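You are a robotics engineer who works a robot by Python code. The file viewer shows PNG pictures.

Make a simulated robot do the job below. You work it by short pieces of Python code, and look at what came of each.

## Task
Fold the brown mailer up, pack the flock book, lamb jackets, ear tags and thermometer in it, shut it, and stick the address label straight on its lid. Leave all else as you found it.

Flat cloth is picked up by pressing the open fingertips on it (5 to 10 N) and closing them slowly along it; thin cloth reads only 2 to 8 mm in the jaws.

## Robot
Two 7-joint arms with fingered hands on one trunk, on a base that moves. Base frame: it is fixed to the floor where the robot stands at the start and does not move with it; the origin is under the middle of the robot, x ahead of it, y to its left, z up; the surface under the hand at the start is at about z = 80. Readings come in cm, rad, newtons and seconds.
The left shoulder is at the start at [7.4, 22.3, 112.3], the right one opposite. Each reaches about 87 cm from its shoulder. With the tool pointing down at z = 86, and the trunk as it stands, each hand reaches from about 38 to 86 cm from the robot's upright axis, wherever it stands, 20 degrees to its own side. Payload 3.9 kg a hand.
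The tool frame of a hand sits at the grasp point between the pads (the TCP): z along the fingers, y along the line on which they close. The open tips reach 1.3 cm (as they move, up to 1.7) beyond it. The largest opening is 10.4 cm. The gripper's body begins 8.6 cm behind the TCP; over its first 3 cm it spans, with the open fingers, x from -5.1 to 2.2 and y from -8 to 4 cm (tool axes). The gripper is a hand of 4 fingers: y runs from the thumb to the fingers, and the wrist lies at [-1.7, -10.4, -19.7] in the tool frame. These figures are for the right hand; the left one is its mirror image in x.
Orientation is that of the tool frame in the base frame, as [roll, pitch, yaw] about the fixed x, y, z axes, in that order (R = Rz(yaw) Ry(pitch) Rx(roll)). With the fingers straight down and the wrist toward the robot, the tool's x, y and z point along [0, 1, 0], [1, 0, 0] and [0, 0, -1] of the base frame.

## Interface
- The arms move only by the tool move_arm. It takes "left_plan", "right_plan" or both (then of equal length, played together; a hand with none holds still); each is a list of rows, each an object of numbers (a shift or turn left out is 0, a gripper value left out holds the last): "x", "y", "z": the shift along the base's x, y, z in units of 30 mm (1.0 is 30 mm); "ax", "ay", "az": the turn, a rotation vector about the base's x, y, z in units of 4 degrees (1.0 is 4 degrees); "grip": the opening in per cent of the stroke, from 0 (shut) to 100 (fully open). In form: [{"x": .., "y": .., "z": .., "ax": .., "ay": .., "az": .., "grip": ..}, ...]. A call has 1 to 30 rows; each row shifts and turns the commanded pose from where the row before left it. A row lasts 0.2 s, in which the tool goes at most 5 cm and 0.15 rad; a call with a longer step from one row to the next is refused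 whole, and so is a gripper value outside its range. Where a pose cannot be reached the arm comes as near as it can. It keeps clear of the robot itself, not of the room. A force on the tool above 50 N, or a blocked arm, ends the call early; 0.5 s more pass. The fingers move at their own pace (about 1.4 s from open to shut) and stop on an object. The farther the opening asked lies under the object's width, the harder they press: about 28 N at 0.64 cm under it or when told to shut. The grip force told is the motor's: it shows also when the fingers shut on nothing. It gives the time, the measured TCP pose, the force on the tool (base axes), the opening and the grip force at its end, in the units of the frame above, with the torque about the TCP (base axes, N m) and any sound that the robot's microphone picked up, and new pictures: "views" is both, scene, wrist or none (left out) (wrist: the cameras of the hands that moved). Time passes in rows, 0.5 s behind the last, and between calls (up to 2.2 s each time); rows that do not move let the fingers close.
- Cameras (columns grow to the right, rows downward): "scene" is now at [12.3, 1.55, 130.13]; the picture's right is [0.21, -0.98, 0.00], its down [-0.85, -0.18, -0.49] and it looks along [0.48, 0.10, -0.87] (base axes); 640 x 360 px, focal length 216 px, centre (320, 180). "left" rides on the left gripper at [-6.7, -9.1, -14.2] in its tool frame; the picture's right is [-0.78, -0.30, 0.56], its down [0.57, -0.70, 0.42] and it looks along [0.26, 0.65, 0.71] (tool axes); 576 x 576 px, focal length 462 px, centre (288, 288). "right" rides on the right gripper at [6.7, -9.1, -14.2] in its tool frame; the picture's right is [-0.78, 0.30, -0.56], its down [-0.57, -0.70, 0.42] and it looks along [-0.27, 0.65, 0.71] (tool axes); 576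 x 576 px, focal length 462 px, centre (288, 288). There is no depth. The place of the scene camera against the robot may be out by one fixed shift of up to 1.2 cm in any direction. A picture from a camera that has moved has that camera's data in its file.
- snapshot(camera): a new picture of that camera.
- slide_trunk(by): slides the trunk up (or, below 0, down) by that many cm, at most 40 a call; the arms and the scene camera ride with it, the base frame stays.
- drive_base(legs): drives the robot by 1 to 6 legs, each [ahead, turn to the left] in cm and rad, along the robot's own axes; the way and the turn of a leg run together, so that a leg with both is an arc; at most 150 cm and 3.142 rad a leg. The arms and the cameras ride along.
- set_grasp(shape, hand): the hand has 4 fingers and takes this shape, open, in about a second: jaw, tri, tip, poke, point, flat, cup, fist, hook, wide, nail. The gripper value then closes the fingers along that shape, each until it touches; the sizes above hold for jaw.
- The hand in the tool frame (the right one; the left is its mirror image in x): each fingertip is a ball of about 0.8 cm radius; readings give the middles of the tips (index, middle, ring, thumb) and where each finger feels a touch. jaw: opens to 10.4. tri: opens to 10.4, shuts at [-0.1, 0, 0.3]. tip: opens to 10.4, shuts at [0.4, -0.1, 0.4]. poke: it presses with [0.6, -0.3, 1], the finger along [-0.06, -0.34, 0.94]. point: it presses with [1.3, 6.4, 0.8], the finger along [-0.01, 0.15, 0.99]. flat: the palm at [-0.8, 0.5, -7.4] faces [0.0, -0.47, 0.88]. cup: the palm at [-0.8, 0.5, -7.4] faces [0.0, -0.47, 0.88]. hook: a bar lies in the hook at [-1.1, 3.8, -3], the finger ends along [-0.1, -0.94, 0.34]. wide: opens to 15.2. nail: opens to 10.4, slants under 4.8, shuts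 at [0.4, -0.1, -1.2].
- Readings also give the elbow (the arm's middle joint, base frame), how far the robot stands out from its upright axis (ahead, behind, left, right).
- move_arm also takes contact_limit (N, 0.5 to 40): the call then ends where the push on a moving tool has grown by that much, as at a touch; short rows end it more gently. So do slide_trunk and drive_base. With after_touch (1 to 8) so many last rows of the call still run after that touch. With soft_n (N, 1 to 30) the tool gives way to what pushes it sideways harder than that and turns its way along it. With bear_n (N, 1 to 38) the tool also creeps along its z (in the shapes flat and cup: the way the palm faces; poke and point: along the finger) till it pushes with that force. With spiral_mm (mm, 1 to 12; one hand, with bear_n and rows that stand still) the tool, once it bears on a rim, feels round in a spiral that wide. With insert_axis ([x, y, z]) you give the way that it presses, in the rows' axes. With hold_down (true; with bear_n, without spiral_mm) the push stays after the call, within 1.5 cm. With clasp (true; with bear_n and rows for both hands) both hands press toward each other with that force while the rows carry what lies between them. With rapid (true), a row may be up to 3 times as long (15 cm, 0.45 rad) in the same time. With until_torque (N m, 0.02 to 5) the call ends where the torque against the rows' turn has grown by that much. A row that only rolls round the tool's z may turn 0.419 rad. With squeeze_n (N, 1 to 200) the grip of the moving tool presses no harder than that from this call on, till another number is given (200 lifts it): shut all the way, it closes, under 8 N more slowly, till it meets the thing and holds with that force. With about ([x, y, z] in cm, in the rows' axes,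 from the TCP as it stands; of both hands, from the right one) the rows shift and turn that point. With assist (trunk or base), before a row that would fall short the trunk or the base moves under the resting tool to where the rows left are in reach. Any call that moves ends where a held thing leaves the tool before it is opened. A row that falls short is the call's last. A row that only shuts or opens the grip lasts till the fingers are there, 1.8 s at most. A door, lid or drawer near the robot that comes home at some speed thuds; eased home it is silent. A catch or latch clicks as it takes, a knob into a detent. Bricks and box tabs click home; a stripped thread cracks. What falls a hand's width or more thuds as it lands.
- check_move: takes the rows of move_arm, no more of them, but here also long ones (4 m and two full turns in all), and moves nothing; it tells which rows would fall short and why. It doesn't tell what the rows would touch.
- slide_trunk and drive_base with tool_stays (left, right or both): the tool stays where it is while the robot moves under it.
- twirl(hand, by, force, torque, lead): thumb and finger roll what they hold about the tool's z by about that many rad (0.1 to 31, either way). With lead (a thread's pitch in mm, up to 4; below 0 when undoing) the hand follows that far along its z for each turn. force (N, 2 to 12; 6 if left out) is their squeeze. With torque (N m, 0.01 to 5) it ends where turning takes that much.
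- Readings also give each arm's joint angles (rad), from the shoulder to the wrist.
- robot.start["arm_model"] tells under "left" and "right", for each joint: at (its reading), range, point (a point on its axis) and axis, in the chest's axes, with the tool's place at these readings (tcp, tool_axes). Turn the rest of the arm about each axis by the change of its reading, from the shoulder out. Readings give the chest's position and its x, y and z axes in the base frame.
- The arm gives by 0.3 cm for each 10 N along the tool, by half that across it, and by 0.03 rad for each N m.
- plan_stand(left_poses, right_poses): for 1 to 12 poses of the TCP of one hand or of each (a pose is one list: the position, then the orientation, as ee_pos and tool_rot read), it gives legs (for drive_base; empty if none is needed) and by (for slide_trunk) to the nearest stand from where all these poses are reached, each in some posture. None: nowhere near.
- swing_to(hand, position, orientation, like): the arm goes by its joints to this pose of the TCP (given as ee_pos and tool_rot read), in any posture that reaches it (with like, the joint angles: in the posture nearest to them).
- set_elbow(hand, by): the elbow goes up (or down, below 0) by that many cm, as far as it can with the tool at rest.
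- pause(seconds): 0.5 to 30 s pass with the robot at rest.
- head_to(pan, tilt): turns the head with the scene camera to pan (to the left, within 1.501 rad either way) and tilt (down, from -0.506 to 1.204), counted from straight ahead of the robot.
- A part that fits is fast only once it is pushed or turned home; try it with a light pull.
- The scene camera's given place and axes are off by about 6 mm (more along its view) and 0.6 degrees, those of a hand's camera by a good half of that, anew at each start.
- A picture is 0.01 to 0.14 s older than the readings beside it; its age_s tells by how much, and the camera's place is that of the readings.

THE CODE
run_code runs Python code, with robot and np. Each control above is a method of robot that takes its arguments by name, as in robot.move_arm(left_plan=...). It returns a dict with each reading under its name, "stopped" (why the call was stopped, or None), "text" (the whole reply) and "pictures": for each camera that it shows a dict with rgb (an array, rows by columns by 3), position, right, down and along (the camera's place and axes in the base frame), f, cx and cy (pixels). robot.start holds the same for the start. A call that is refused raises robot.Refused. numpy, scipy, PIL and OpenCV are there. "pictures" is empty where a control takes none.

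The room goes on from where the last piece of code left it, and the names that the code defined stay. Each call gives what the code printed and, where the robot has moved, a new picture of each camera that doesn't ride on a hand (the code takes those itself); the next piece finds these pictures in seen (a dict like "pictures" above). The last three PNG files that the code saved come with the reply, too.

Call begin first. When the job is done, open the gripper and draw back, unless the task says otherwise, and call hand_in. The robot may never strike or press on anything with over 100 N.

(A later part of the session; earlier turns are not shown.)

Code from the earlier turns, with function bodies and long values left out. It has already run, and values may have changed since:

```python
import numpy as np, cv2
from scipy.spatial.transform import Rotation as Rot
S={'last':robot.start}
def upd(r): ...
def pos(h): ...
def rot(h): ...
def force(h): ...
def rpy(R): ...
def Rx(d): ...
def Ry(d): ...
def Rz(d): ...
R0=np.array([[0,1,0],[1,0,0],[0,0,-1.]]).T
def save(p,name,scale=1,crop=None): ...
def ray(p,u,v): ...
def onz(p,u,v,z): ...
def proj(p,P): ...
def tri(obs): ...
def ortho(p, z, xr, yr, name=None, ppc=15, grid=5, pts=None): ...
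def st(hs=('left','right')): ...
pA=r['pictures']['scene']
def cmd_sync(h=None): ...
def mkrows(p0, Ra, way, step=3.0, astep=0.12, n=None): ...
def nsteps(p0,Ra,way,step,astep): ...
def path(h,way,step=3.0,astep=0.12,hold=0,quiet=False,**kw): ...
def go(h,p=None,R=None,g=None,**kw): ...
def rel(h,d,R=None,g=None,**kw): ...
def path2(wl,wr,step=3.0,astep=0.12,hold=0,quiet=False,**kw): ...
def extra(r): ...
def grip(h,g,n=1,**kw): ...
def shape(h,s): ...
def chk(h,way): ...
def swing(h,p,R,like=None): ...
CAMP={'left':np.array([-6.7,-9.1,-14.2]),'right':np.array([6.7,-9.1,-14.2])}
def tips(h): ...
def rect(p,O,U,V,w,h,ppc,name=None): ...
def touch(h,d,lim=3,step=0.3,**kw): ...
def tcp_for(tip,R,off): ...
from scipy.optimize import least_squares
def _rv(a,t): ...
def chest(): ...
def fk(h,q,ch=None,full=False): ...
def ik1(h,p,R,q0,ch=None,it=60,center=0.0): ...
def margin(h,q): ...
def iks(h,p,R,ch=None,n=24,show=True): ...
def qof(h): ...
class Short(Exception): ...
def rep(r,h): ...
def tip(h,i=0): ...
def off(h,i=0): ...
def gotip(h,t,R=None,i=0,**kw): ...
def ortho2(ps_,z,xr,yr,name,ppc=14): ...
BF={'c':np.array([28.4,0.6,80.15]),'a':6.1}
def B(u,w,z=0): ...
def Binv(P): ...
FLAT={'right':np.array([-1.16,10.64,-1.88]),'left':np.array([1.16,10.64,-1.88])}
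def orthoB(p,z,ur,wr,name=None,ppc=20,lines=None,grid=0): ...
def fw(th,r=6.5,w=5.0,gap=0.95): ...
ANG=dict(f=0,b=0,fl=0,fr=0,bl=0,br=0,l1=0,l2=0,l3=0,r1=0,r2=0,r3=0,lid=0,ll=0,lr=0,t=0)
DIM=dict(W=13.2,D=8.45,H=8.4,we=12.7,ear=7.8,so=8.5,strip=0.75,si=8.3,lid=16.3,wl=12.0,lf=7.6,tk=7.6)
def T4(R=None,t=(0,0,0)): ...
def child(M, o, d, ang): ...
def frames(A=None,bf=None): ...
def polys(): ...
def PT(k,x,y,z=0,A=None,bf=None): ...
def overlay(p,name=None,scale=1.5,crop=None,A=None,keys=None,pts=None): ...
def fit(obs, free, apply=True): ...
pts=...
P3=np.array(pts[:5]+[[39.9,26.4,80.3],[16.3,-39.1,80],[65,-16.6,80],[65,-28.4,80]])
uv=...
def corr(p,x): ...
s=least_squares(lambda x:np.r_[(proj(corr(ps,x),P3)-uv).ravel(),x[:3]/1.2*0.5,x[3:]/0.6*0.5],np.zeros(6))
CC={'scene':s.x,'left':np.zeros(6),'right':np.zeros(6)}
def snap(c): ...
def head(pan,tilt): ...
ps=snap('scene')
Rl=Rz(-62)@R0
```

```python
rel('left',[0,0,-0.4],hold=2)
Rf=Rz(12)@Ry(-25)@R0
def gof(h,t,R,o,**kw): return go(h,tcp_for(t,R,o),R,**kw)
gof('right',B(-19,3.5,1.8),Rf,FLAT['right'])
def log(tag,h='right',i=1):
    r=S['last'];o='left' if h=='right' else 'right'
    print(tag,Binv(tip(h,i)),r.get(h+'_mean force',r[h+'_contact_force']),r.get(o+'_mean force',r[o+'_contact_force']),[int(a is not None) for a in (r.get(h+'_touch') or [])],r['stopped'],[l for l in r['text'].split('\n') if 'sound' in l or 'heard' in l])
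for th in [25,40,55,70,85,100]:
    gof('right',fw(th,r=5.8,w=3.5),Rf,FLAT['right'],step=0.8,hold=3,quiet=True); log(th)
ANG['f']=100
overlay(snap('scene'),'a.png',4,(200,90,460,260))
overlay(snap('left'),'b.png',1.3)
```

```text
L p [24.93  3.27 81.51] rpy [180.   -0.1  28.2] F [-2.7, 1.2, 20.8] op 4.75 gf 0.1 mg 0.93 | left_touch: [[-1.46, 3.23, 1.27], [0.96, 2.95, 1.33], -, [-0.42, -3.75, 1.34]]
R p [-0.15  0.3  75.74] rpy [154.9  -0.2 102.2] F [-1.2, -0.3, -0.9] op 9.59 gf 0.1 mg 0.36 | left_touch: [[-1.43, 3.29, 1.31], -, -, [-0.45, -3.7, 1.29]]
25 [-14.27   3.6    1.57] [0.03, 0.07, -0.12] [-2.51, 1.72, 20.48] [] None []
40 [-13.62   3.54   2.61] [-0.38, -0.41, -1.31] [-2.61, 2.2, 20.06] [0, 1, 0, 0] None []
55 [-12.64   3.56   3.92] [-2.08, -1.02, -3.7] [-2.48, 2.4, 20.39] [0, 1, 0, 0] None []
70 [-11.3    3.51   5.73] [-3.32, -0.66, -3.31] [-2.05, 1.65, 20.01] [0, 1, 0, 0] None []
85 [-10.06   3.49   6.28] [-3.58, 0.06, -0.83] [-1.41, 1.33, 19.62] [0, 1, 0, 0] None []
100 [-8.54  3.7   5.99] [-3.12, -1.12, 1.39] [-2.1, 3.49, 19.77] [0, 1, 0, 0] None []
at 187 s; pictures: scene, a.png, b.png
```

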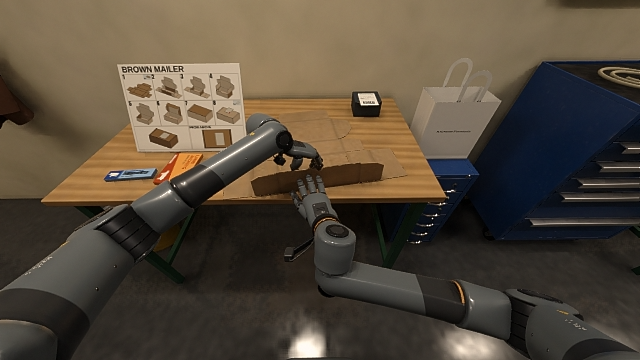

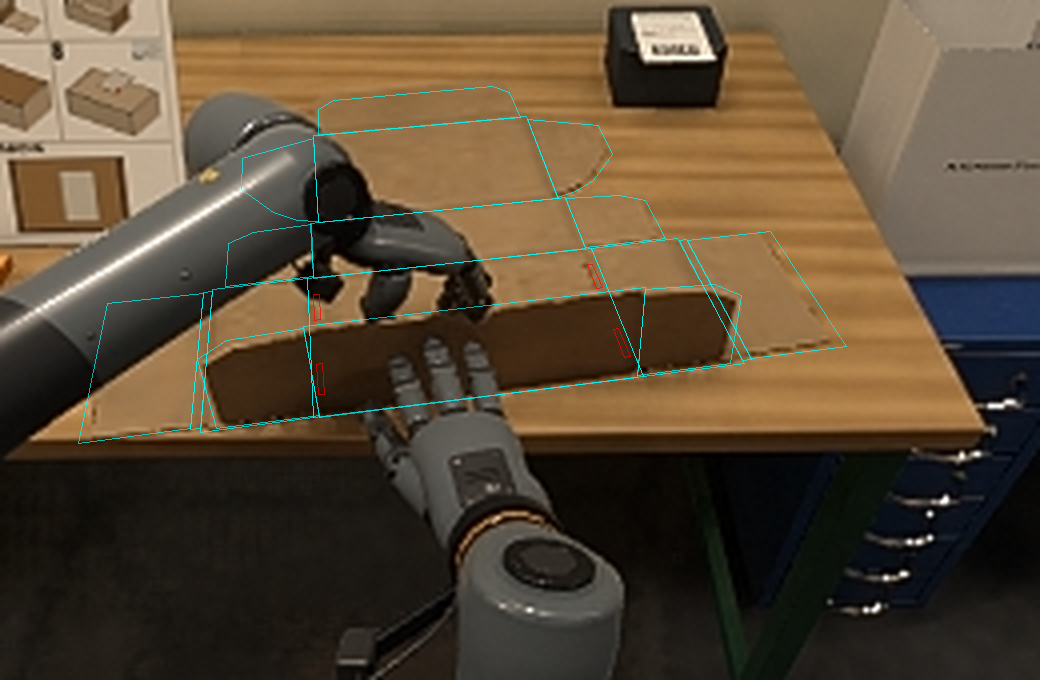

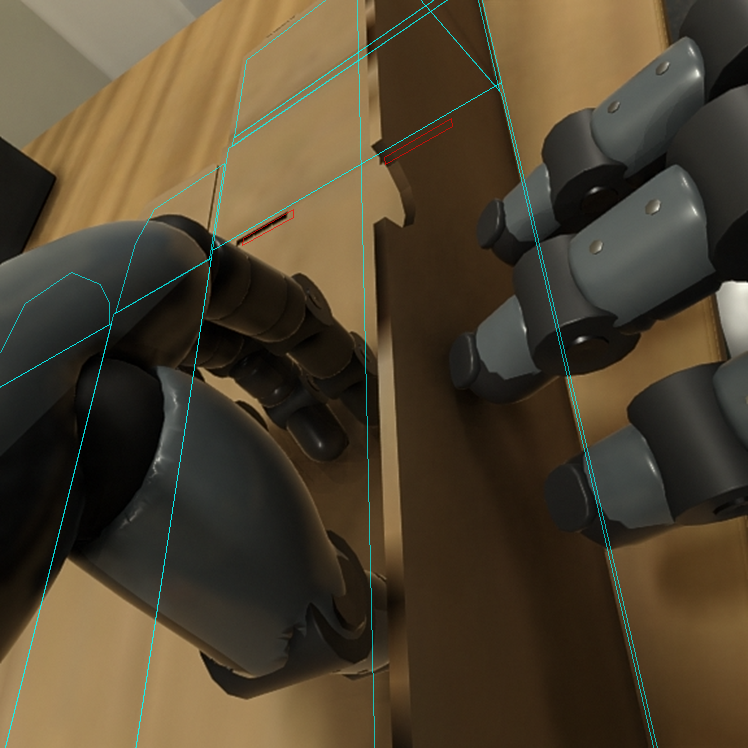

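```python
for th in [85,70,55]:
    gof('right',fw(th,r=5.8,w=3.5),Rf,FLAT['right'],step=0.8,hold=3,quiet=True); log(th)
ANG['f']=70
pl=snap('left')
overlay(pl,'b.png',1.3)
r=upd(robot.pause(seconds=10))
pl=snap('left')
overlay(pl,'c.png',1.3)
```

```text
85 [-10.04   3.4    5.5 ] [-2.26, -0.2, 0.57] [-2.31, 3.2, 19.7] [0, 1, 0, 0] None []
70 [-11.22   3.43   4.92] [-0.95, -0.48, -0.76] [-1.24, 1.31, 19.93] [0, 1, 0, 0] None []
55 [-12.43   3.71   4.35] [-0.19, 0.01, -0.09] [-1.82, 0.58, 20.09] [] None []
at 201 s; pictures: scene, b.png, c.png
```

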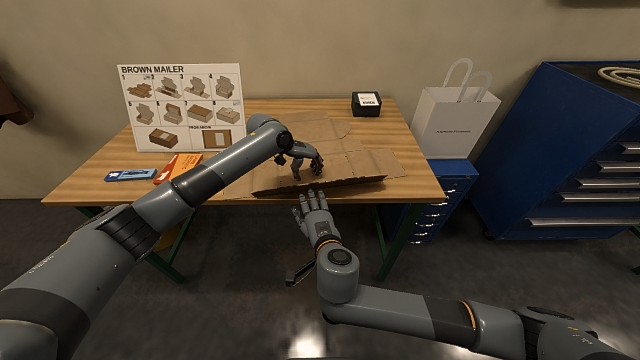

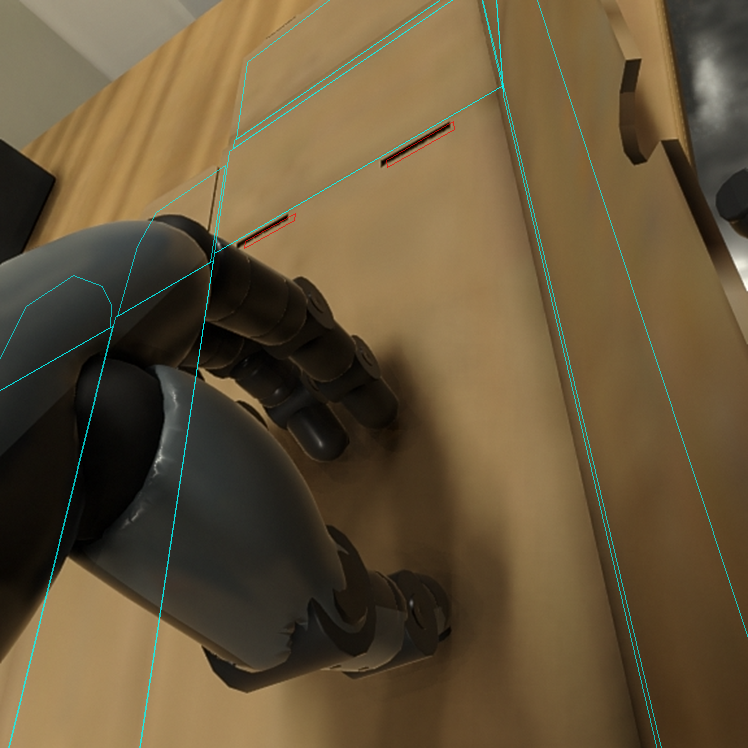

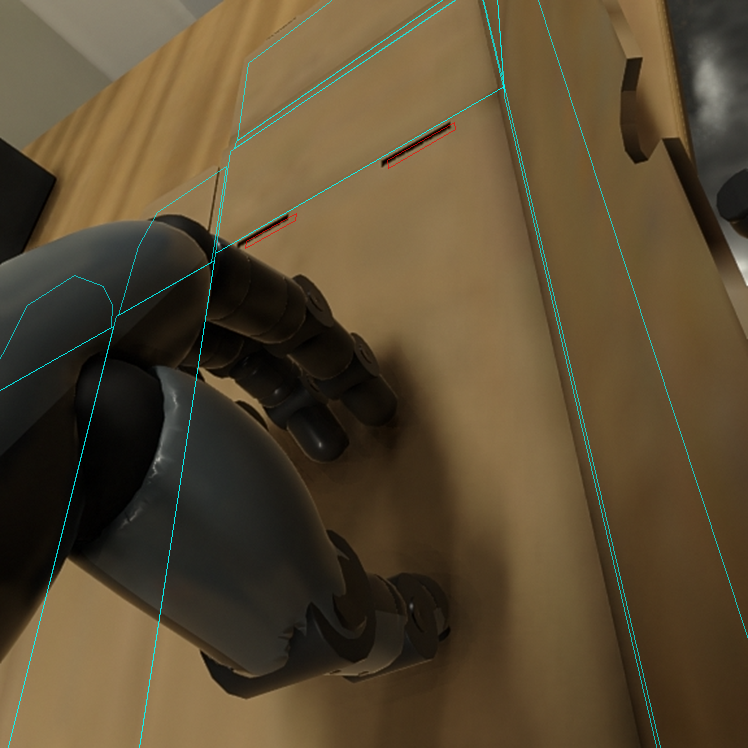

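```python
def hold(h,P,R,N=18,above=4):
    # P: point on the board's top in base frame
    go(h,np.array(P)+[0,0,1.2+above],R,quiet=True); go(h,np.array(P)+[0,0,2.0],R,quiet=True)
    touch(h,[0,0,-2.5],4,quiet=True)
    rel(h,[0,0,-min(1.2,N*0.06)],hold=2,step=0.6)
rel('left',[0,0,3],quiet=True)
hold('left',B(4.5,3.5,0.15),Rl,N=16,above=2)
for th in [80,100,115,130,145]:
    gof('right',fw(th,r=6.3,w=3.5),Rf,FLAT['right'],step=0.8,hold=3,quiet=True); log(th)
ANG['f']=145
overlay(snap('left'),'a.png',1.3)
for th in [125,105,85,70]:
    gof('right',fw(th,r=6.3,w=3.5),Rf,FLAT['right'],step=0.8,hold=3,quiet=True); log(th)
ANG['f']=90
pl=snap('left');overlay(pl,'b.png',1.3)
overlay(snap('scene'),'c.png',4,(200,90,460,260))
```

```text
L p [31.77  4.46 81.59] rpy [179.8  -0.3  28. ] F [0.0, 0.7, 14.2] op 4.68 gf 0.1 mg 0.83 | left_touch: [[-1.39, 3.11, 1.38], -, -, [-0.39, -3.69, 1.2]]
80 [-10.8   3.6   5.7] [-1.38, -0.13, -1.25] [-0.04, 1.5, 14.04] [0, 1, 0, 0] None []
100 [-8.17  3.79  6.57] [-2.87, -0.61, -1.01] [-0.07, 1.98, 13.64] [0, 1, 0, 0] None []
115 [-6.62  3.34  6.65] [-2.94, 0.68, 0.1] [0.38, 0.81, 13.37] [0, 1, 0, 0] None []
130 [-5.33  3.51  5.57] [-2.47, -0.96, 3.3] [0.85, 0.5, 13.0] [0, 1, 0, 0] None []
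145 [-4.15  3.5   4.83] [-4.05, -2.31, 5.65] [1.48, 1.21, 12.48] [0, 1, 0, 0] None []
125 [-5.76  3.81  5.1 ] [-1.7, -1.06, 1.9] [0.64, 0.29, 13.59] [0, 1, 0, 0] None []
105 [-7.73  3.51  6.2 ] [-0.83, -0.02, 0.14] [0.15, 0.16, 14.42] [0, 1, 0, 0] None []
85 [-10.26   3.47   6.1 ] [-0.27, -0.06, -0.05] [-0.55, 0.9, 14.78] [] None []
70 [-11.72   3.56   5.66] [-0.21, 0.11, 0.06] [-0.32, 0.47, 14.61] [] None []
at 222 s; pictures: scene, a.png, b.png, c.png
```

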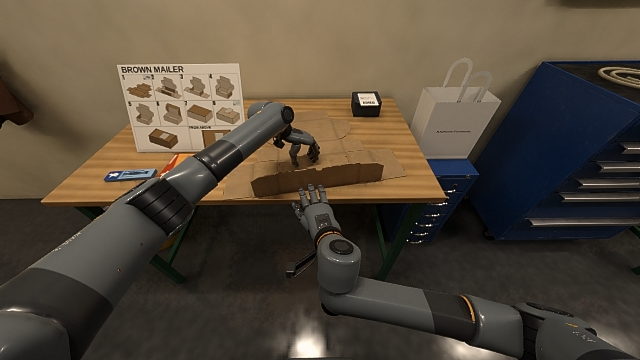

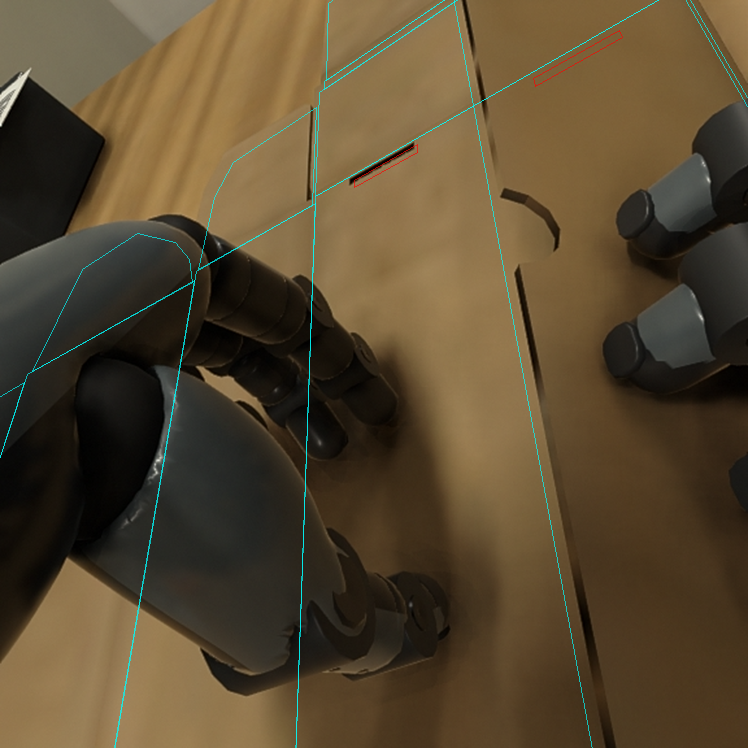

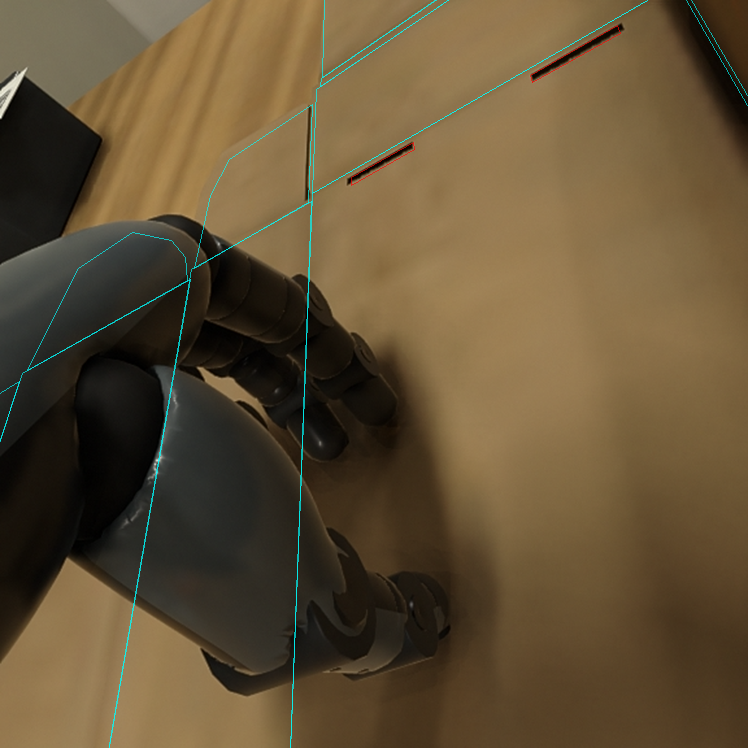

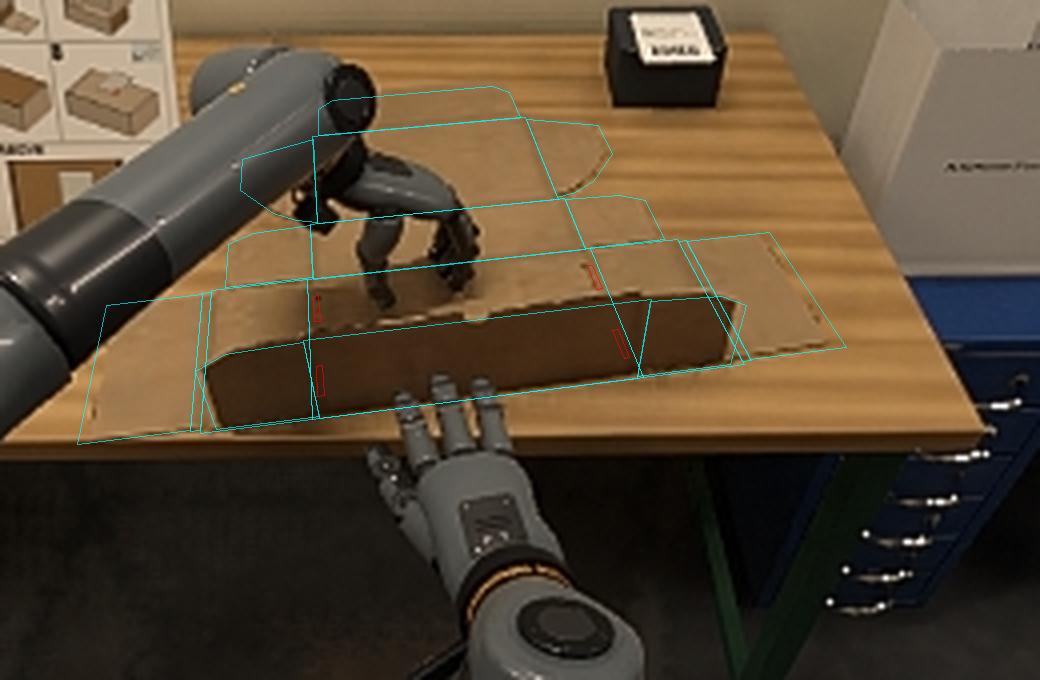

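```python
ANG['f']=96
rel('right',[-3,-14,6]); 
rel('left',[0,0,12])
Rp=Rz(BF['a'])@R0
go('left',B(-7.8,3.5,13),Rp); go('left',B(-7.8,3.5,6),Rp,step=1.5)
grip('left',0,squeeze_n=12); print(Binv(tips('left')))
def movebox(h,c,a,step=1.0,dz=0):
    Rd=Rz(a-BF['a']); c=np.array([c[0],c[1],BF['c'][2]])
    r=go(h,c+Rd@(pos(h)-BF['c'])+[0,0,dz],Rd@rot(h),step=step,astep=0.03,hold=2)
    BF['c']=c;BF['a']=a
movebox('left',(22.5,-3),0)
overlay(snap('scene'),'c.png',4,(200,90,460,260))
overlay(snap('left'),'b.png',1.3)
for bx in (-22,-28):
  ch=(np.array([bx,0,112.]),np.eye(3))
  for t,Rr in [(B(20,-9,1),Rz(80)@Ry(-15)@R0),(B(9.5,-9,12),Rz(100)@Ry(-25)@R0),(B(0.5,-9,9),Rz(100)@Ry(-25)@R0)]:
    print(bx,t);iks('right',tcp_for(t,Rr,FLAT['right']),Rr,ch)
```

```text
R p [  4.19 -12.42  85.5 ] rpy [155.4   0.  102.3] F [0.7, 0.3, 0.3] op 9.59 gf 0.1 mg 0.00 | left_touch: [[-1.45, 3.38, 1.26], [1.05, 3.09, 1.27], -, [-0.38, -3.72, 1.32]]
L p [31.88  4.67 92.63] rpy [-179.7    0.1   28.1] F [-0.6, -0.4, -0.2] op 4.63 gf 0.1 mg 0.75 | 
L p [19.63  2.64 93.13] rpy [180.   -0.1  99.4] F [-0.3, 0.6, 0.7] op 4.63 gf 0.1 mg 0.25 | 
L p [19.77  2.45 86.11] rpy [-179.9   -0.2   98.8] F [0.5, 0.2, 0.3] op 4.63 gf 0.0 mg 0.39 | 
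L p [19.75  2.43 86.15] rpy [-180.    -0.1   98.7] F [-0.4, -0.2, 0.1] op 0.02 gf 11.8 mg 0.39 | left_touch: [[-0.72, -0.25, 0.41], -, [3.07, -0.3, 0.14], [0.0, -0.5, 0.34]]
[[-7.46  2.6   5.66]
 [-7.23  4.42  5.66]
 [-7.42  6.25  5.88]
 [-9.04  3.29  5.75]]
L p [14.79  0.39 86.1 ] rpy [179.8   0.2  90. ] F [0.3, 0.5, 0.8] op 0.02 gf 11.8 mg 0.39 | left_touch: [[-0.73, -0.15, 0.44], [1.14, -0.29, 0.22], [2.87, -0.54, -0.03], [0.15, -0.51, 0.24]]
-22 [ 42.5  -12.    81.15]
r [ 1.    1.01 -1.49  1.   -0.37  1.    1.28] m 0.96 elb [  6.93 -41.61 105.65] wr [ 38.68 -36.68  92.86]
r [ 0.64  0.8  -0.49  1.27  1.81 -1.24 -1.24] m 0.76 elb [  3.89 -39.98  97.7 ] wr [ 38.68 -36.68  92.86]
r [ 0.63  0.68 -0.4   0.85 -1.37  1.35  1.53] m 0.66 elb [  4.56 -37.41  95.76] wr [ 38.68 -36.68  92.86]
r [ 1.44 -0.05  2.01  0.93 -0.72 -1.75 -2.1 ] m 0.26 elb [ 14.72 -16.3  106.85] wr [ 38.68 -36.68  92.86]
r [ 1.6   0.8  -2.37  0.97 -2.69 -1.02 -2.01] m 0.17 elb [ 13.4  -33.74 116.21] wr [ 38.68 -36.68  92.86]
-22 [ 32.   -12.    92.15]
r [ 1.04  1.19 -1.45  1.21 -0.33  1.33  1.16] m 0.68 elb [  4.7  -44.62 109.47] wr [ 37.13 -38.13  99.35]
r [ 0.62  0.94 -0.41  1.43  2.14 -1.54 -1.36] m 0.47 elb [  2.3  -43.13 100.25] wr [ 37.13 -38.13  99.35]
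r [ 1.75  1.   -2.33  1.19 -2.81 -1.33 -2.12] m 0.05 elb [ 10.53 -37.13 121.43] wr [ 37.13 -38.13  99.35]
-22 [ 23.   -12.    89.15]
r [ 0.88  1.42 -1.44  1.59 -0.33  1.15  1.08] m 0.86 elb [ -1.39 -48.5  111.09] wr [ 28.13 -38.13  96.35]
r [ 0.54  1.3  -0.94  1.53 -0.6   1.25  1.26] m 0.76 elb [ -3.45 -48.46 105.5 ] wr [ 28.13 -38.13  96.35]
r [ 0.26  1.03 -0.24  1.8   2.13 -1.44 -1.34] m 0.56 elb [ -6.06 -46.34  98.09] wr [ 28.13 -38.13  96.35]
r [ 1.82  0.02  2.57  1.44 -1.43 -1.98 -2.76] m 0.00 elb [ 14.96 -14.13 116.92] wr [ 28.14 -38.13  96.35]
r [ 1.82  1.19 -2.42  1.58 -2.86 -1.13 -2.25] m 0.00 elb [  6.69 -40.97 123.37] wr [ 28.13 -38.12  96.34]
-28 [ 42.5  -12.    81.15]
r [ 0.91  0.6  -0.48  0.76  1.75 -1.35 -1.43] m 0.66 elb [  4.39 -33.46 100.53] wr [ 38.68 -36.68  92.86]
r [ 1.22  0.17  1.34  0.43 -0.08 -1.62 -1.8 ] m 0.38 elb [  8.42 -23.89 104.12] wr [ 38.68 -36.68  92.86]
r [ 1.12  0.68 -1.71  0.41 -0.14  1.24  1.19] m 0.38 elb [  5.8  -33.25 103.39] wr [ 38.68 -36.68  92.86]
r [1.28 0.14 2.14 0.69 2.33 1.64 0.94] m 0.37 elb [  8.23 -22.63 103.41] wr [ 38.68 -36.68  92.86]
r [ 1.    0.52 -0.66  0.2  -1.17  1.39  1.26] m 0.17 elb [  6.11 -30.39 101.5 ] wr [ 38.68 -36.68  92.86]
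r [ 0.99  0.46 -0.01  0.19 -1.81  1.45  1.26] m 0.15 elb [  6.19 -30.24 101.58] wr [ 38.68 -36.68  92.86]
r [ 1.38  0.54 -2.29  0.33 -2.74 -1.29 -1.84] m 0.12 elb [  8.78 -28.32 108.05] wr [ 38.68 -36.68  92.86]
-28 [ 32.   -12.    92.15]
r [ 1.14  0.94 -1.51  0.79 -0.29  1.49  1.14] m 0.51 elb [  3.55 -39.27 107.65] wr [ 37.13 -38.13  99.35]
r [ 0.87  0.81 -0.51  1.05  2.1  -1.63 -1.47] m 0.38 elb [  2.05 -38.71 102.38] wr [ 37.13 -38.13  99.35]
r [ 0.89  0.74 -0.66  0.66 -1.01  1.69  1.31] m 0.32 elb [  2.9  -36.81 101.34] wr [ 37.13 -38.13  99.35]
r [ 1.62  0.78 -2.3   0.76 -2.75 -1.52 -2.05] m 0.11 elb [  7.72 -32.88 116.73] wr [ 37.13 -38.13  99.35]
-28 [ 23.   -12.    89.15]
r [ 0.96  1.24 -1.44  1.32 -0.34  1.26  1.11] m 0.75 elb [ -3.16 -45.88 108.88] wr [ 28.13 -38.13  96.35]
r [ 0.66  1.1  -0.91  1.24 -0.69  1.38  1.3 ] m 0.62 elb [ -4.96 -45.22 102.66] wr [ 28.13 -38.13  96.35]
r [ 0.49  0.96 -0.37  1.54  2.12 -1.5  -1.38] m 0.51 elb [ -6.5  -44.07  98.65] wr [ 28.13 -38.13  96.35]
r [ 1.73  1.04 -2.35  1.3  -2.82 -1.25 -2.19] m 0.04 elb [  3.85 -38.3  120.99] wr [ 28.13 -38.13  96.35]
r [ 1.72  0.05  2.46  1.18 -1.29 -2.01 -2.56] m 0.00 elb [  9.5  -15.85 114.51] wr [ 28.13 -38.13  96.35]
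at 233 s; pictures: scene, c.png, b.png
```

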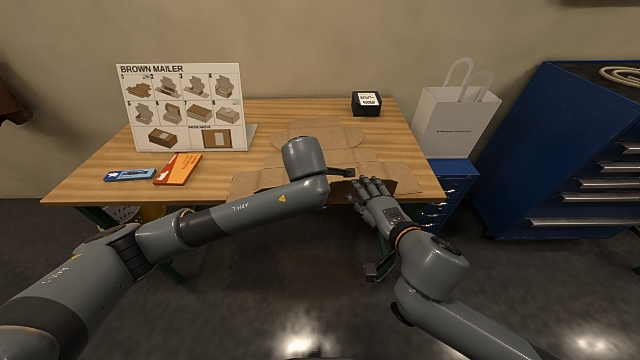

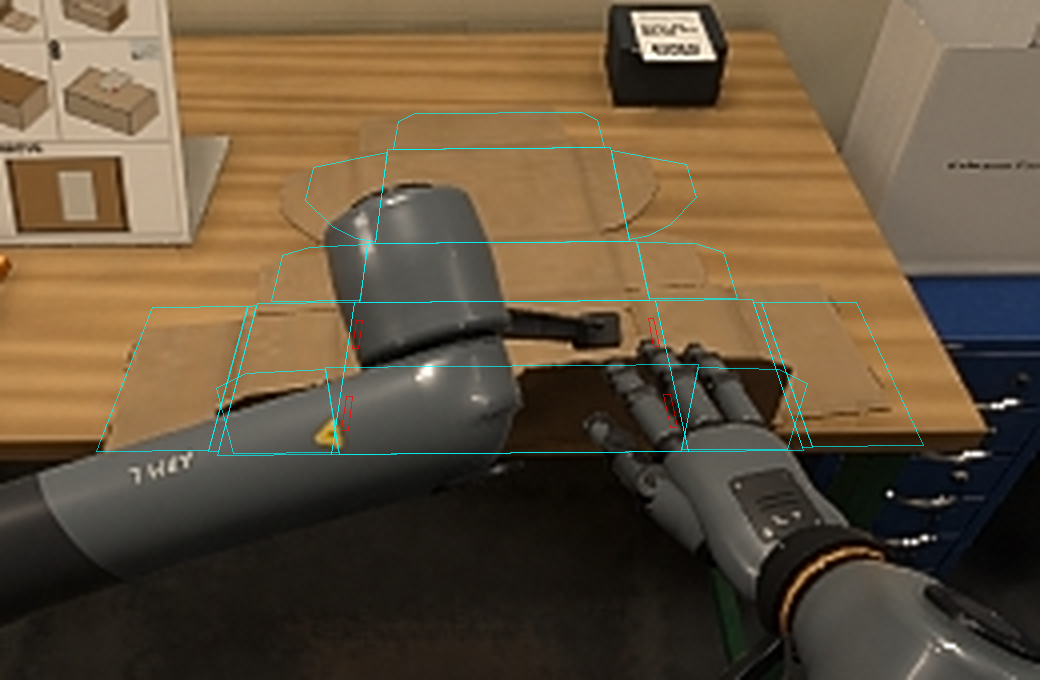

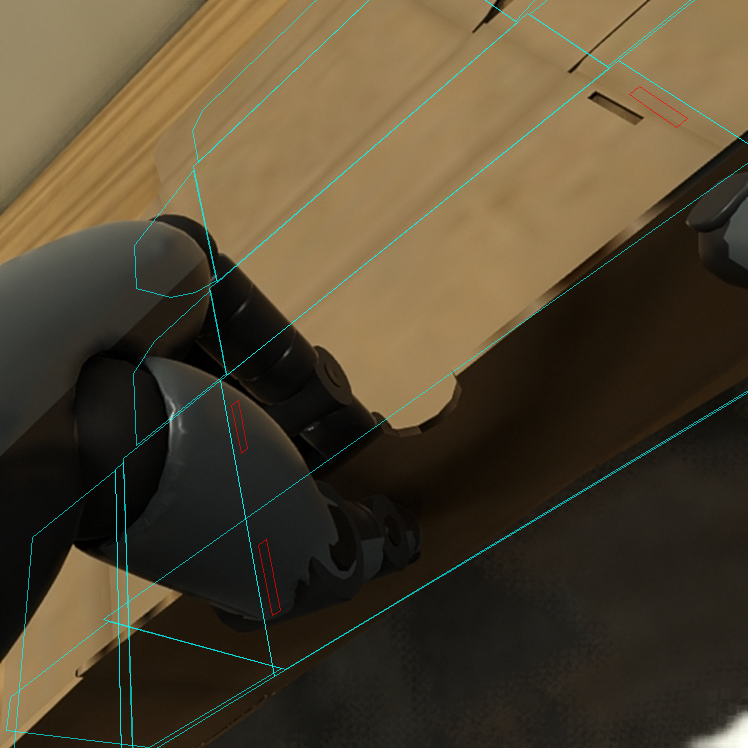

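```python
pl=snap('left');ps=snap('scene')
k=1.3
fit([(pl,594/k,96/k,'base',6.1,-12.5),(pl,639/k,120/k,'base',2.7,-12.5),(pl,570/k,71/k,'base',8.5,-12.8),(ps,200+133/4,90+322/4,'l3',7.7,-8),(ps,200+820/4,90+284/4,'r3',7.7,8),(ps,200+897/4,90+412/4,'r3',7.7,-8)],['cx','cy','a'])
Rr=Rz(45)@Ry(-20)@R0
gof('right',[26,-22,100],Rr,FLAT['right'])
Rr=Rz(80)@Ry(-15)@R0
gof('right',[34,-24,98],Rr,FLAT['right'])
r=upd(robot.drive_base(legs=[[11,0]],tool_stays='both')); st(); print(r['robot x, y, heading'],extra(r))
overlay(snap('scene'),'c.png',3,(160,90,560,300))
save(snap('right'),'b.png',1.3)
```

```text
{'cx': np.float64(23.2), 'cy': np.float64(-2.4), 'a': np.float64(4.5)} res [-0.7 -1.6  0.9  0.5 -0.7  1.7  2.1 -0.3  1.2 -1.   0.8  0.6]
R p [  4.92 -13.17  85.92] rpy [155.5   0.1 103.6] F [0.3, 0.5, -0.4] op 9.59 gf 0.0 mg 0.00 | left_touch: [[-0.75, -0.23, 0.44], [1.09, -0.34, 0.26], [2.96, -0.37, -0.03], [0.11, -0.44, 0.27]] ; right hand out of reach, approached as far as the arm can: row 1 (row 1: joint 4 at its end (1 is at the shoulder); short by 1.8 cm and 0.052 rad)
Traceback (most recent call last):
  File "code35", line 6, in <module>
    gof('right',[26,-22,100],Rr,FLAT['right'])
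    ~~~^^^^^^^^^^^^^^^^^^^^^^^^^^^^^^^^^^^^^^^
  File "code31", line 4, in gof
    def gof(h,t,R,o,**kw): return go(h,tcp_for(t,R,o),R,**kw)
                                  ~~^^^^^^^^^^^^^^^^^^^^^^^^^
Short: short
at 234 s; pictures: scene
```

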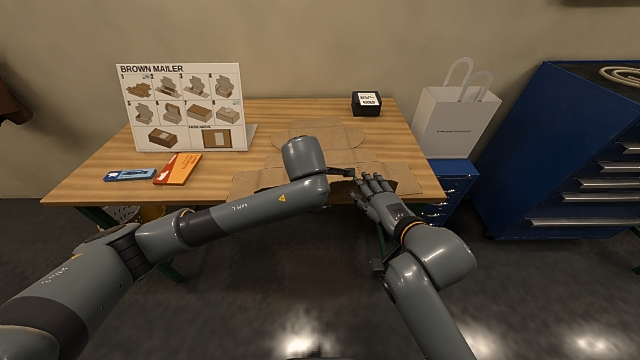

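```python
print(tips('right'))
rel('right',[6,-4,1])
Rr=Rz(45)@Ry(-20)@R0
gof('right',[28,-22,99],Rr,FLAT['right'])
Rr=Rz(80)@Ry(-15)@R0
gof('right',[34,-24,98],Rr,FLAT['right'])
r=upd(robot.drive_base(legs=[[11,0]],tool_stays='both')); st(); print(r['robot x, y, heading'],extra(r))
overlay(snap('scene'),'c.png',3,(160,90,560,300))
save(snap('right'),'b.png',1.3)
```

```text
[[ 11.94  -9.68  92.03]
 [ 13.62 -12.21  92.03]
 [ 13.4  -15.09  92.19]
 [  7.04  -8.47  92.53]]
R p [ 10.82 -17.35  87.22] rpy [155.4  -0.1 103.6] F [-0.2, 0.5, 0.2] op 9.59 gf 0.0 mg 0.10 | left_touch: [[-0.76, -0.21, 0.37], [1.06, -0.32, 0.3], [2.88, -0.42, -0.07], [0.08, -0.52, 0.3]]
R p [ 20.48 -27.49  93.32] rpy [160.    0.1 135.4] F [-0.3, 0.0, 0.3] op 9.59 gf 0.1 mg 0.60 | left_touch: [[-0.73, -0.22, 0.38], [1.12, -0.3, 0.34], [2.94, -0.44, -0.03], [0.1, -0.53, 0.28]]
R p [ 29.98 -32.75  93.42] rpy [164.3   0.  165.6] F [-1.1, -0.3, -0.5] op 9.59 gf 0.0 mg 0.33 | left_touch: [[-0.69, -0.19, 0.42], [1.09, -0.29, 0.28], [2.88, -0.39, 0.13], [0.12, -0.55, 0.22]] ; right hand out of reach, approached as far as the arm can: row 6 (row 6: the arm is stretched; short by 1.3 cm and 0.07 rad)
Traceback (most recent call last):
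  File "code36", line 7, in <module>
    gof('right',[34,-24,98],Rr,FLAT['right'])
    ~~~^^^^^^^^^^^^^^^^^^^^^^^^^^^^^^^^^^^^^^
  File "code31", line 4, in gof
    def gof(h,t,R,o,**kw): return go(h,tcp_for(t,R,o),R,**kw)
                                  ~~^^^^^^^^^^^^^^^^^^^^^^^^^
Short: short
at 239 s; pictures: scene
```

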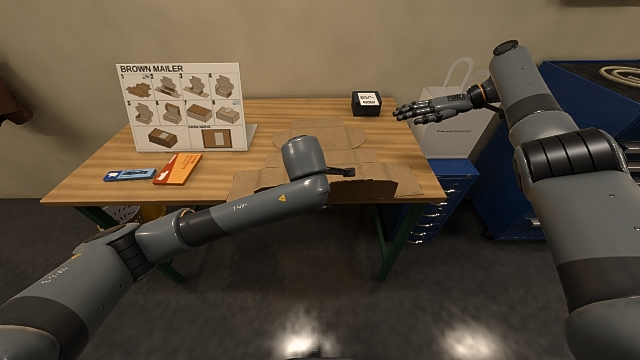

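```python
pAc=corr(pA,CC['scene'])
print(tri([(pAc,443,126.5),(ps,436.5,102)]),tri([(pAc,433,103.5),(ps,424,87.5)]),tri([(pAc,500,99),(ps,487.5,70.5)]))
r=upd(robot.drive_base(legs=[[12,0]],tool_stays='both')); st(); print(r['robot x, y, heading'],extra(r))
overlay(snap('scene'),'c.png',3,(160,90,560,300))
save(snap('right'),'b.png',1.3)
```

```text
(array([ 55.35, -46.7 ,  91.32]), [0.12224123146568282, 0.12224123146567503]) (array([ 69.3 , -46.94,  91.35]), [0.24081005466850824, 0.24081005466850314]) (array([ 54.92, -59.98, 102.95]), [0.2553588711180202, 0.2553588711180023])
left p [14.95  0.53 86.14] rpy [179.8   0.1  90. ] F [0.1, 0.6, 0.2] open 0.02 gf 11.6 q [ 0.69  0.62 -1.13  2.36  0.25 -1.84  1.45] elb [-0.54 34.54 94.27]
right p [ 30.3  -32.68  93.41] rpy [164.4   0.  165.6] F [0.2, -0.5, 0.5] open 9.59 gf 0.1 q [ 0.52  0.88  0.09  1.51  1.72 -1.67 -0.98] elb [ -5.12 -43.17  98.34]
t 242.1 stopped None
[-27.56, 0.22, 0.005] ['left_touch: [[-0.69, -0.32, 0.4], [1.14, -0.39, 0.32], [2.93, -0.38, 0.13], [0.08, -0.52, 0.24]]']
at 242 s; pictures: scene, c.png, b.png
```

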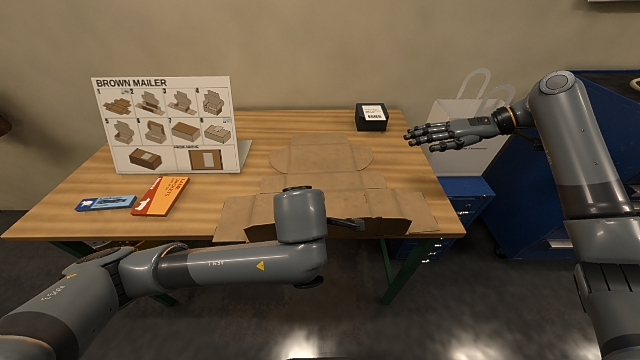

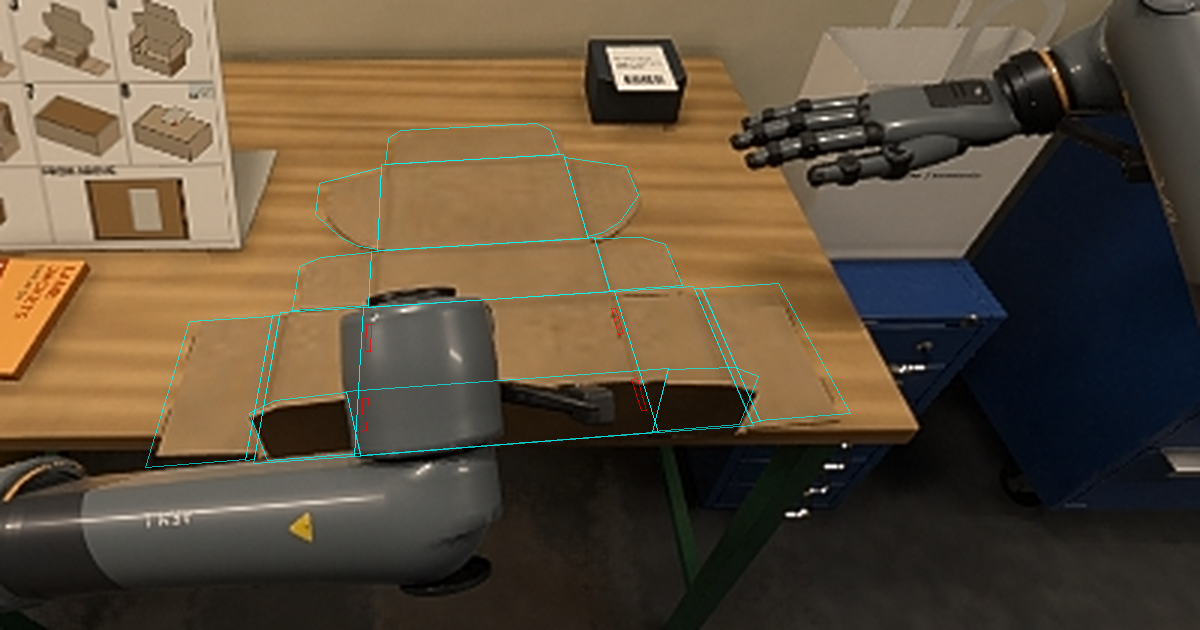

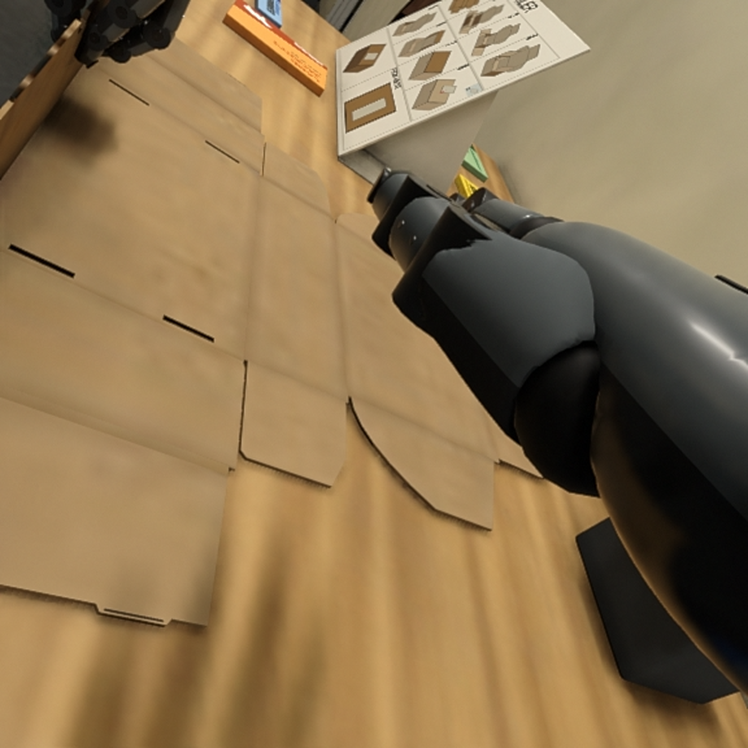

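```python
DIM['si']=7.7
Rr=Rz(80)@Ry(-8)@R0
gof('right',[42,-27,90],Rr,FLAT['right'])
rel('left',[1.0,0,11],step=1.0,hold=2)
gof('right',[42.5,-26,82],Rr,FLAT['right'],step=1.5)
print(tips('right'))
save(snap('scene'),'c.png',3,(160,90,560,300))
save(snap('right'),'b.png',1.3)
```

```text
R p [ 38.83 -36.96  86.51] rpy [171.9  -0.1 169.8] F [0.7, -0.1, 0.0] op 9.59 gf 0.1 mg 0.31 | left_touch: [[-0.76, -0.32, 0.36], [1.11, -0.38, 0.23], [2.85, -0.38, 0.06], [0.13, -0.56, 0.23]]
L p [15.92  0.58 97.09] rpy [179.9   0.1  90. ] F [0.0, -0.6, -0.7] op 0.02 gf 12.0 mg -0.01 | left_touch: [[-0.73, -0.28, 0.27], [1.08, -0.24, 0.21], [2.92, -0.34, -0.02], [0.08, -0.52, 0.22]]
R p [ 39.04 -36.56  85.  ] rpy [172.1   0.1 169.8] F [-0.5, -1.1, -0.1] op 9.59 gf 0.0 mg 0.27 | left_touch: [[-0.7, -0.3, 0.31], [1.06, -0.28, 0.19], [2.87, -0.39, -0.05], [0.01, -0.59, 0.29]] ; right hand out of reach, approached as far as the arm can: row 2 (row 2: the arm is stretched; short by 1.0 cm and 0.0 rad)
Traceback (most recent call last):
  File "code38", line 6, in <module>
    gof('right',[42.5,-26,82],Rr,FLAT['right'],step=1.5)
    ~~~^^^^^^^^^^^^^^^^^^^^^^^^^^^^^^^^^^^^^^^^^^^^^^^^^
  File "code31", line 4, in gof
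    def gof(h,t,R,o,**kw): return go(h,tcp_for(t,R,o),R,**kw)
                                  ~~^^^^^^^^^^^^^^^^^^^^^^^^^
Short: short
at 248 s; pictures: scene
```

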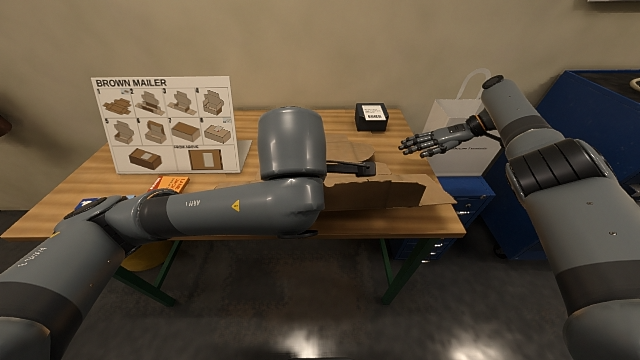

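```python
save(snap('right'),'b.png',1.3)
st()
Rr=Rz(72)@Ry(-10)@R0
chk('right',[(tcp_for([41,-23,88],Rr,FLAT['right']),Rr),(tcp_for([41.5,-22.5,81.5],Rr,FLAT['right']),Rr),(tcp_for([44,-12,81.3],Rr,FLAT['right']),Rr)])
```

```text
left p [15.93  0.6  97.11] rpy [179.9   0.1  90. ] F [0.0, 0.7, -1.4] open 0.02 gf 12.1 q [ 0.96  0.64 -0.94  2.42  0.64 -2.01  1.51] elb [  4.84  33.69 100.94]
right p [ 39.04 -36.56  85.  ] rpy [172.1   0.1 169.8] F [-0.5, -1.1, -0.1] open 9.59 gf 0.0 q [ 1.19  0.71 -0.41  0.31  1.6  -1.65 -1.64] elb [  7.52 -34.17 109.25]
t 247.9 stopped None
every row is in reach
right fingertips at the last pose, as now bent (base frame): [[40.8, -12.3, 81.7], [43.8, -12.2, 81.3], [46.2, -13.8, 81.7], [37.3, -15.6, 83.2]]
at 248 s; pictures: scene, b.png
```

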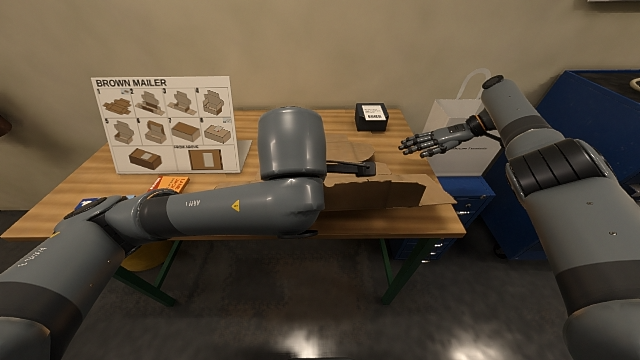

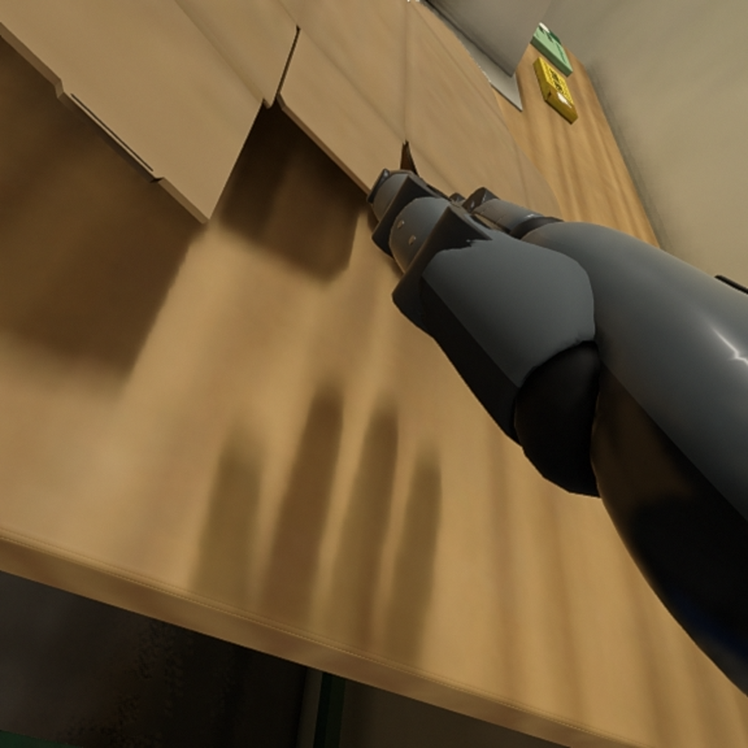

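```python
for yaw,pit in [(72,-12),(68,-12),(72,-18)]:
    Rr=Rz(yaw)@Ry(pit)@R0
    for t in ([45,-23,87],[45,-22.5,81.5],[45.5,-12,81.3]):
        P=tcp_for(t,Rr,FLAT['right']);q,e=ik1('right',P,Rr,qof('right'))
        print(yaw,pit,t,q,'%.3f'%e,'cam',P+Rr@CAMP['right'],'thumb',P+Rr@np.array([4.2,5.5,-4.6]),'tb',P+Rr@np.array([3,-3,-8]))
```

```text
72 -12 [45, -23, 87] [ 1.35  0.57 -0.4   0.03  1.62 -1.5  -1.71] 0.118 cam [ 30.77 -41.37  94.95] thumb [ 38.17 -26.66  88.59] tb [ 36.53 -35.61  90.15]
72 -12 [45, -22.5, 81.5] [ 1.1   0.6  -0.37  0.29  1.64 -1.43 -1.61] 0.000 cam [ 30.77 -40.87  89.45] thumb [ 38.17 -26.16  83.09] tb [ 36.53 -35.11  84.65]
72 -12 [45.5, -12, 81.3] [ 2.97 -0.4  -0.15  0.03  2.16 -2.01 -3.  ] 4.466 cam [ 31.27 -30.37  89.25] thumb [ 38.67 -15.66  82.89] tb [ 37.03 -24.61  84.45]
68 -12 [45, -23, 87] [ 2.97 -0.27  0.05  0.03  2.4  -2.01 -3.  ] 4.677 cam [ 29.52 -40.33  94.95] thumb [ 37.94 -26.18  88.59] tb [ 35.67 -34.99  90.15]
68 -12 [45, -22.5, 81.5] [ 2.97 -0.39  0.06  0.03  2.32 -2.01 -3.  ] 4.700 cam [ 29.52 -39.83  89.45] thumb [ 37.94 -25.68  83.09] tb [ 35.67 -34.49  84.65]
68 -12 [45.5, -12, 81.3] [ 2.97 -0.4  -0.17  0.03  2.14 -2.01 -3.  ] 4.399 cam [ 30.02 -29.33  89.25] thumb [ 38.44 -15.18  82.89] tb [ 36.17 -23.99  84.45]
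72 -18 [45, -23, 87] [ 1.23  0.61 -0.33  0.11  1.68 -1.51 -1.69] 0.000 cam [ 30.55 -42.05  92.62] thumb [ 38.13 -26.79  88.  ] tb [ 36.45 -35.85  88.61]
72 -18 [45, -22.5, 81.5] [ 0.89  0.62 -0.18  0.59  1.6  -1.44 -1.53] 0.041 cam [ 30.55 -41.55  87.12] thumb [ 38.13 -26.29  82.5 ] tb [ 36.45 -35.35  83.11]
72 -18 [45.5, -12, 81.3] [ 2.97 -0.4  -0.23  0.03  2.04 -2.01 -3.  ] 4.425 cam [ 31.05 -31.05  86.92] thumb [ 38.63 -15.79  82.3 ] tb [ 36.95 -24.85  82.91]
at 248 s; pictures: none, as the robot has not moved
```

```python
Rr=Rz(72)@Ry(-12)@R0
gof('right',[43.5,-24,87],Rr,FLAT['right'],step=1.5)
gof('right',[44.3,-23,81.6],Rr,FLAT['right'],step=1.0,contact_limit=4)
print(tips('right'))
save(snap('right'),'a.png',1.3)
gof('right',[44.8,-15.5,81.5],Rr,FLAT['right'],step=1.0,contact_limit=4)
print(tips('right'))
save(snap('scene'),'c.png',3,(160,90,560,300))
save(snap('right'),'b.png',1.3)
```

```text
R p [ 39.15 -33.32  82.96] rpy [168.   -0.1 162.1] F [-0.4, 0.1, -0.4] op 9.59 gf 0.0 mg 0.53 | left_touch: [[-0.75, -0.27, 0.25], [1.12, -0.36, 0.2], [2.86, -0.5, -0.08], [0.0, -0.57, 0.32]]
R p [ 40.23 -32.    77.63] rpy [168.    0.  162.1] F [-0.4, -0.2, 0.1] op 9.59 gf 0.0 mg 0.57 | left_touch: [[-0.7, -0.29, 0.41], [1.16, -0.3, 0.15], [2.89, -0.4, -0.09], [-0.01, -0.53, 0.42]]
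[[ 41.27 -23.1   81.93]
 [ 44.3  -23.02  81.71]
 [ 46.66 -24.65  82.05]
 [ 37.75 -26.45  83.4 ]]
R p [ 40.55 -24.72  77.49] rpy [168.    0.  162.1] F [-1.1, -0.4, -0.3] op 9.59 gf 0.1 mg 0.68 | left_touch: [[-0.67, -0.2, 0.36], [1.08, -0.42, 0.24], [2.88, -0.47, -0.02], [0.13, -0.62, 0.32]]
[[ 41.59 -15.82  81.8 ]
 [ 44.62 -15.74  81.58]
 [ 46.98 -17.37  81.92]
 [ 38.07 -19.18  83.27]]
at 255 s; pictures: scene, a.png, c.png, b.png
```

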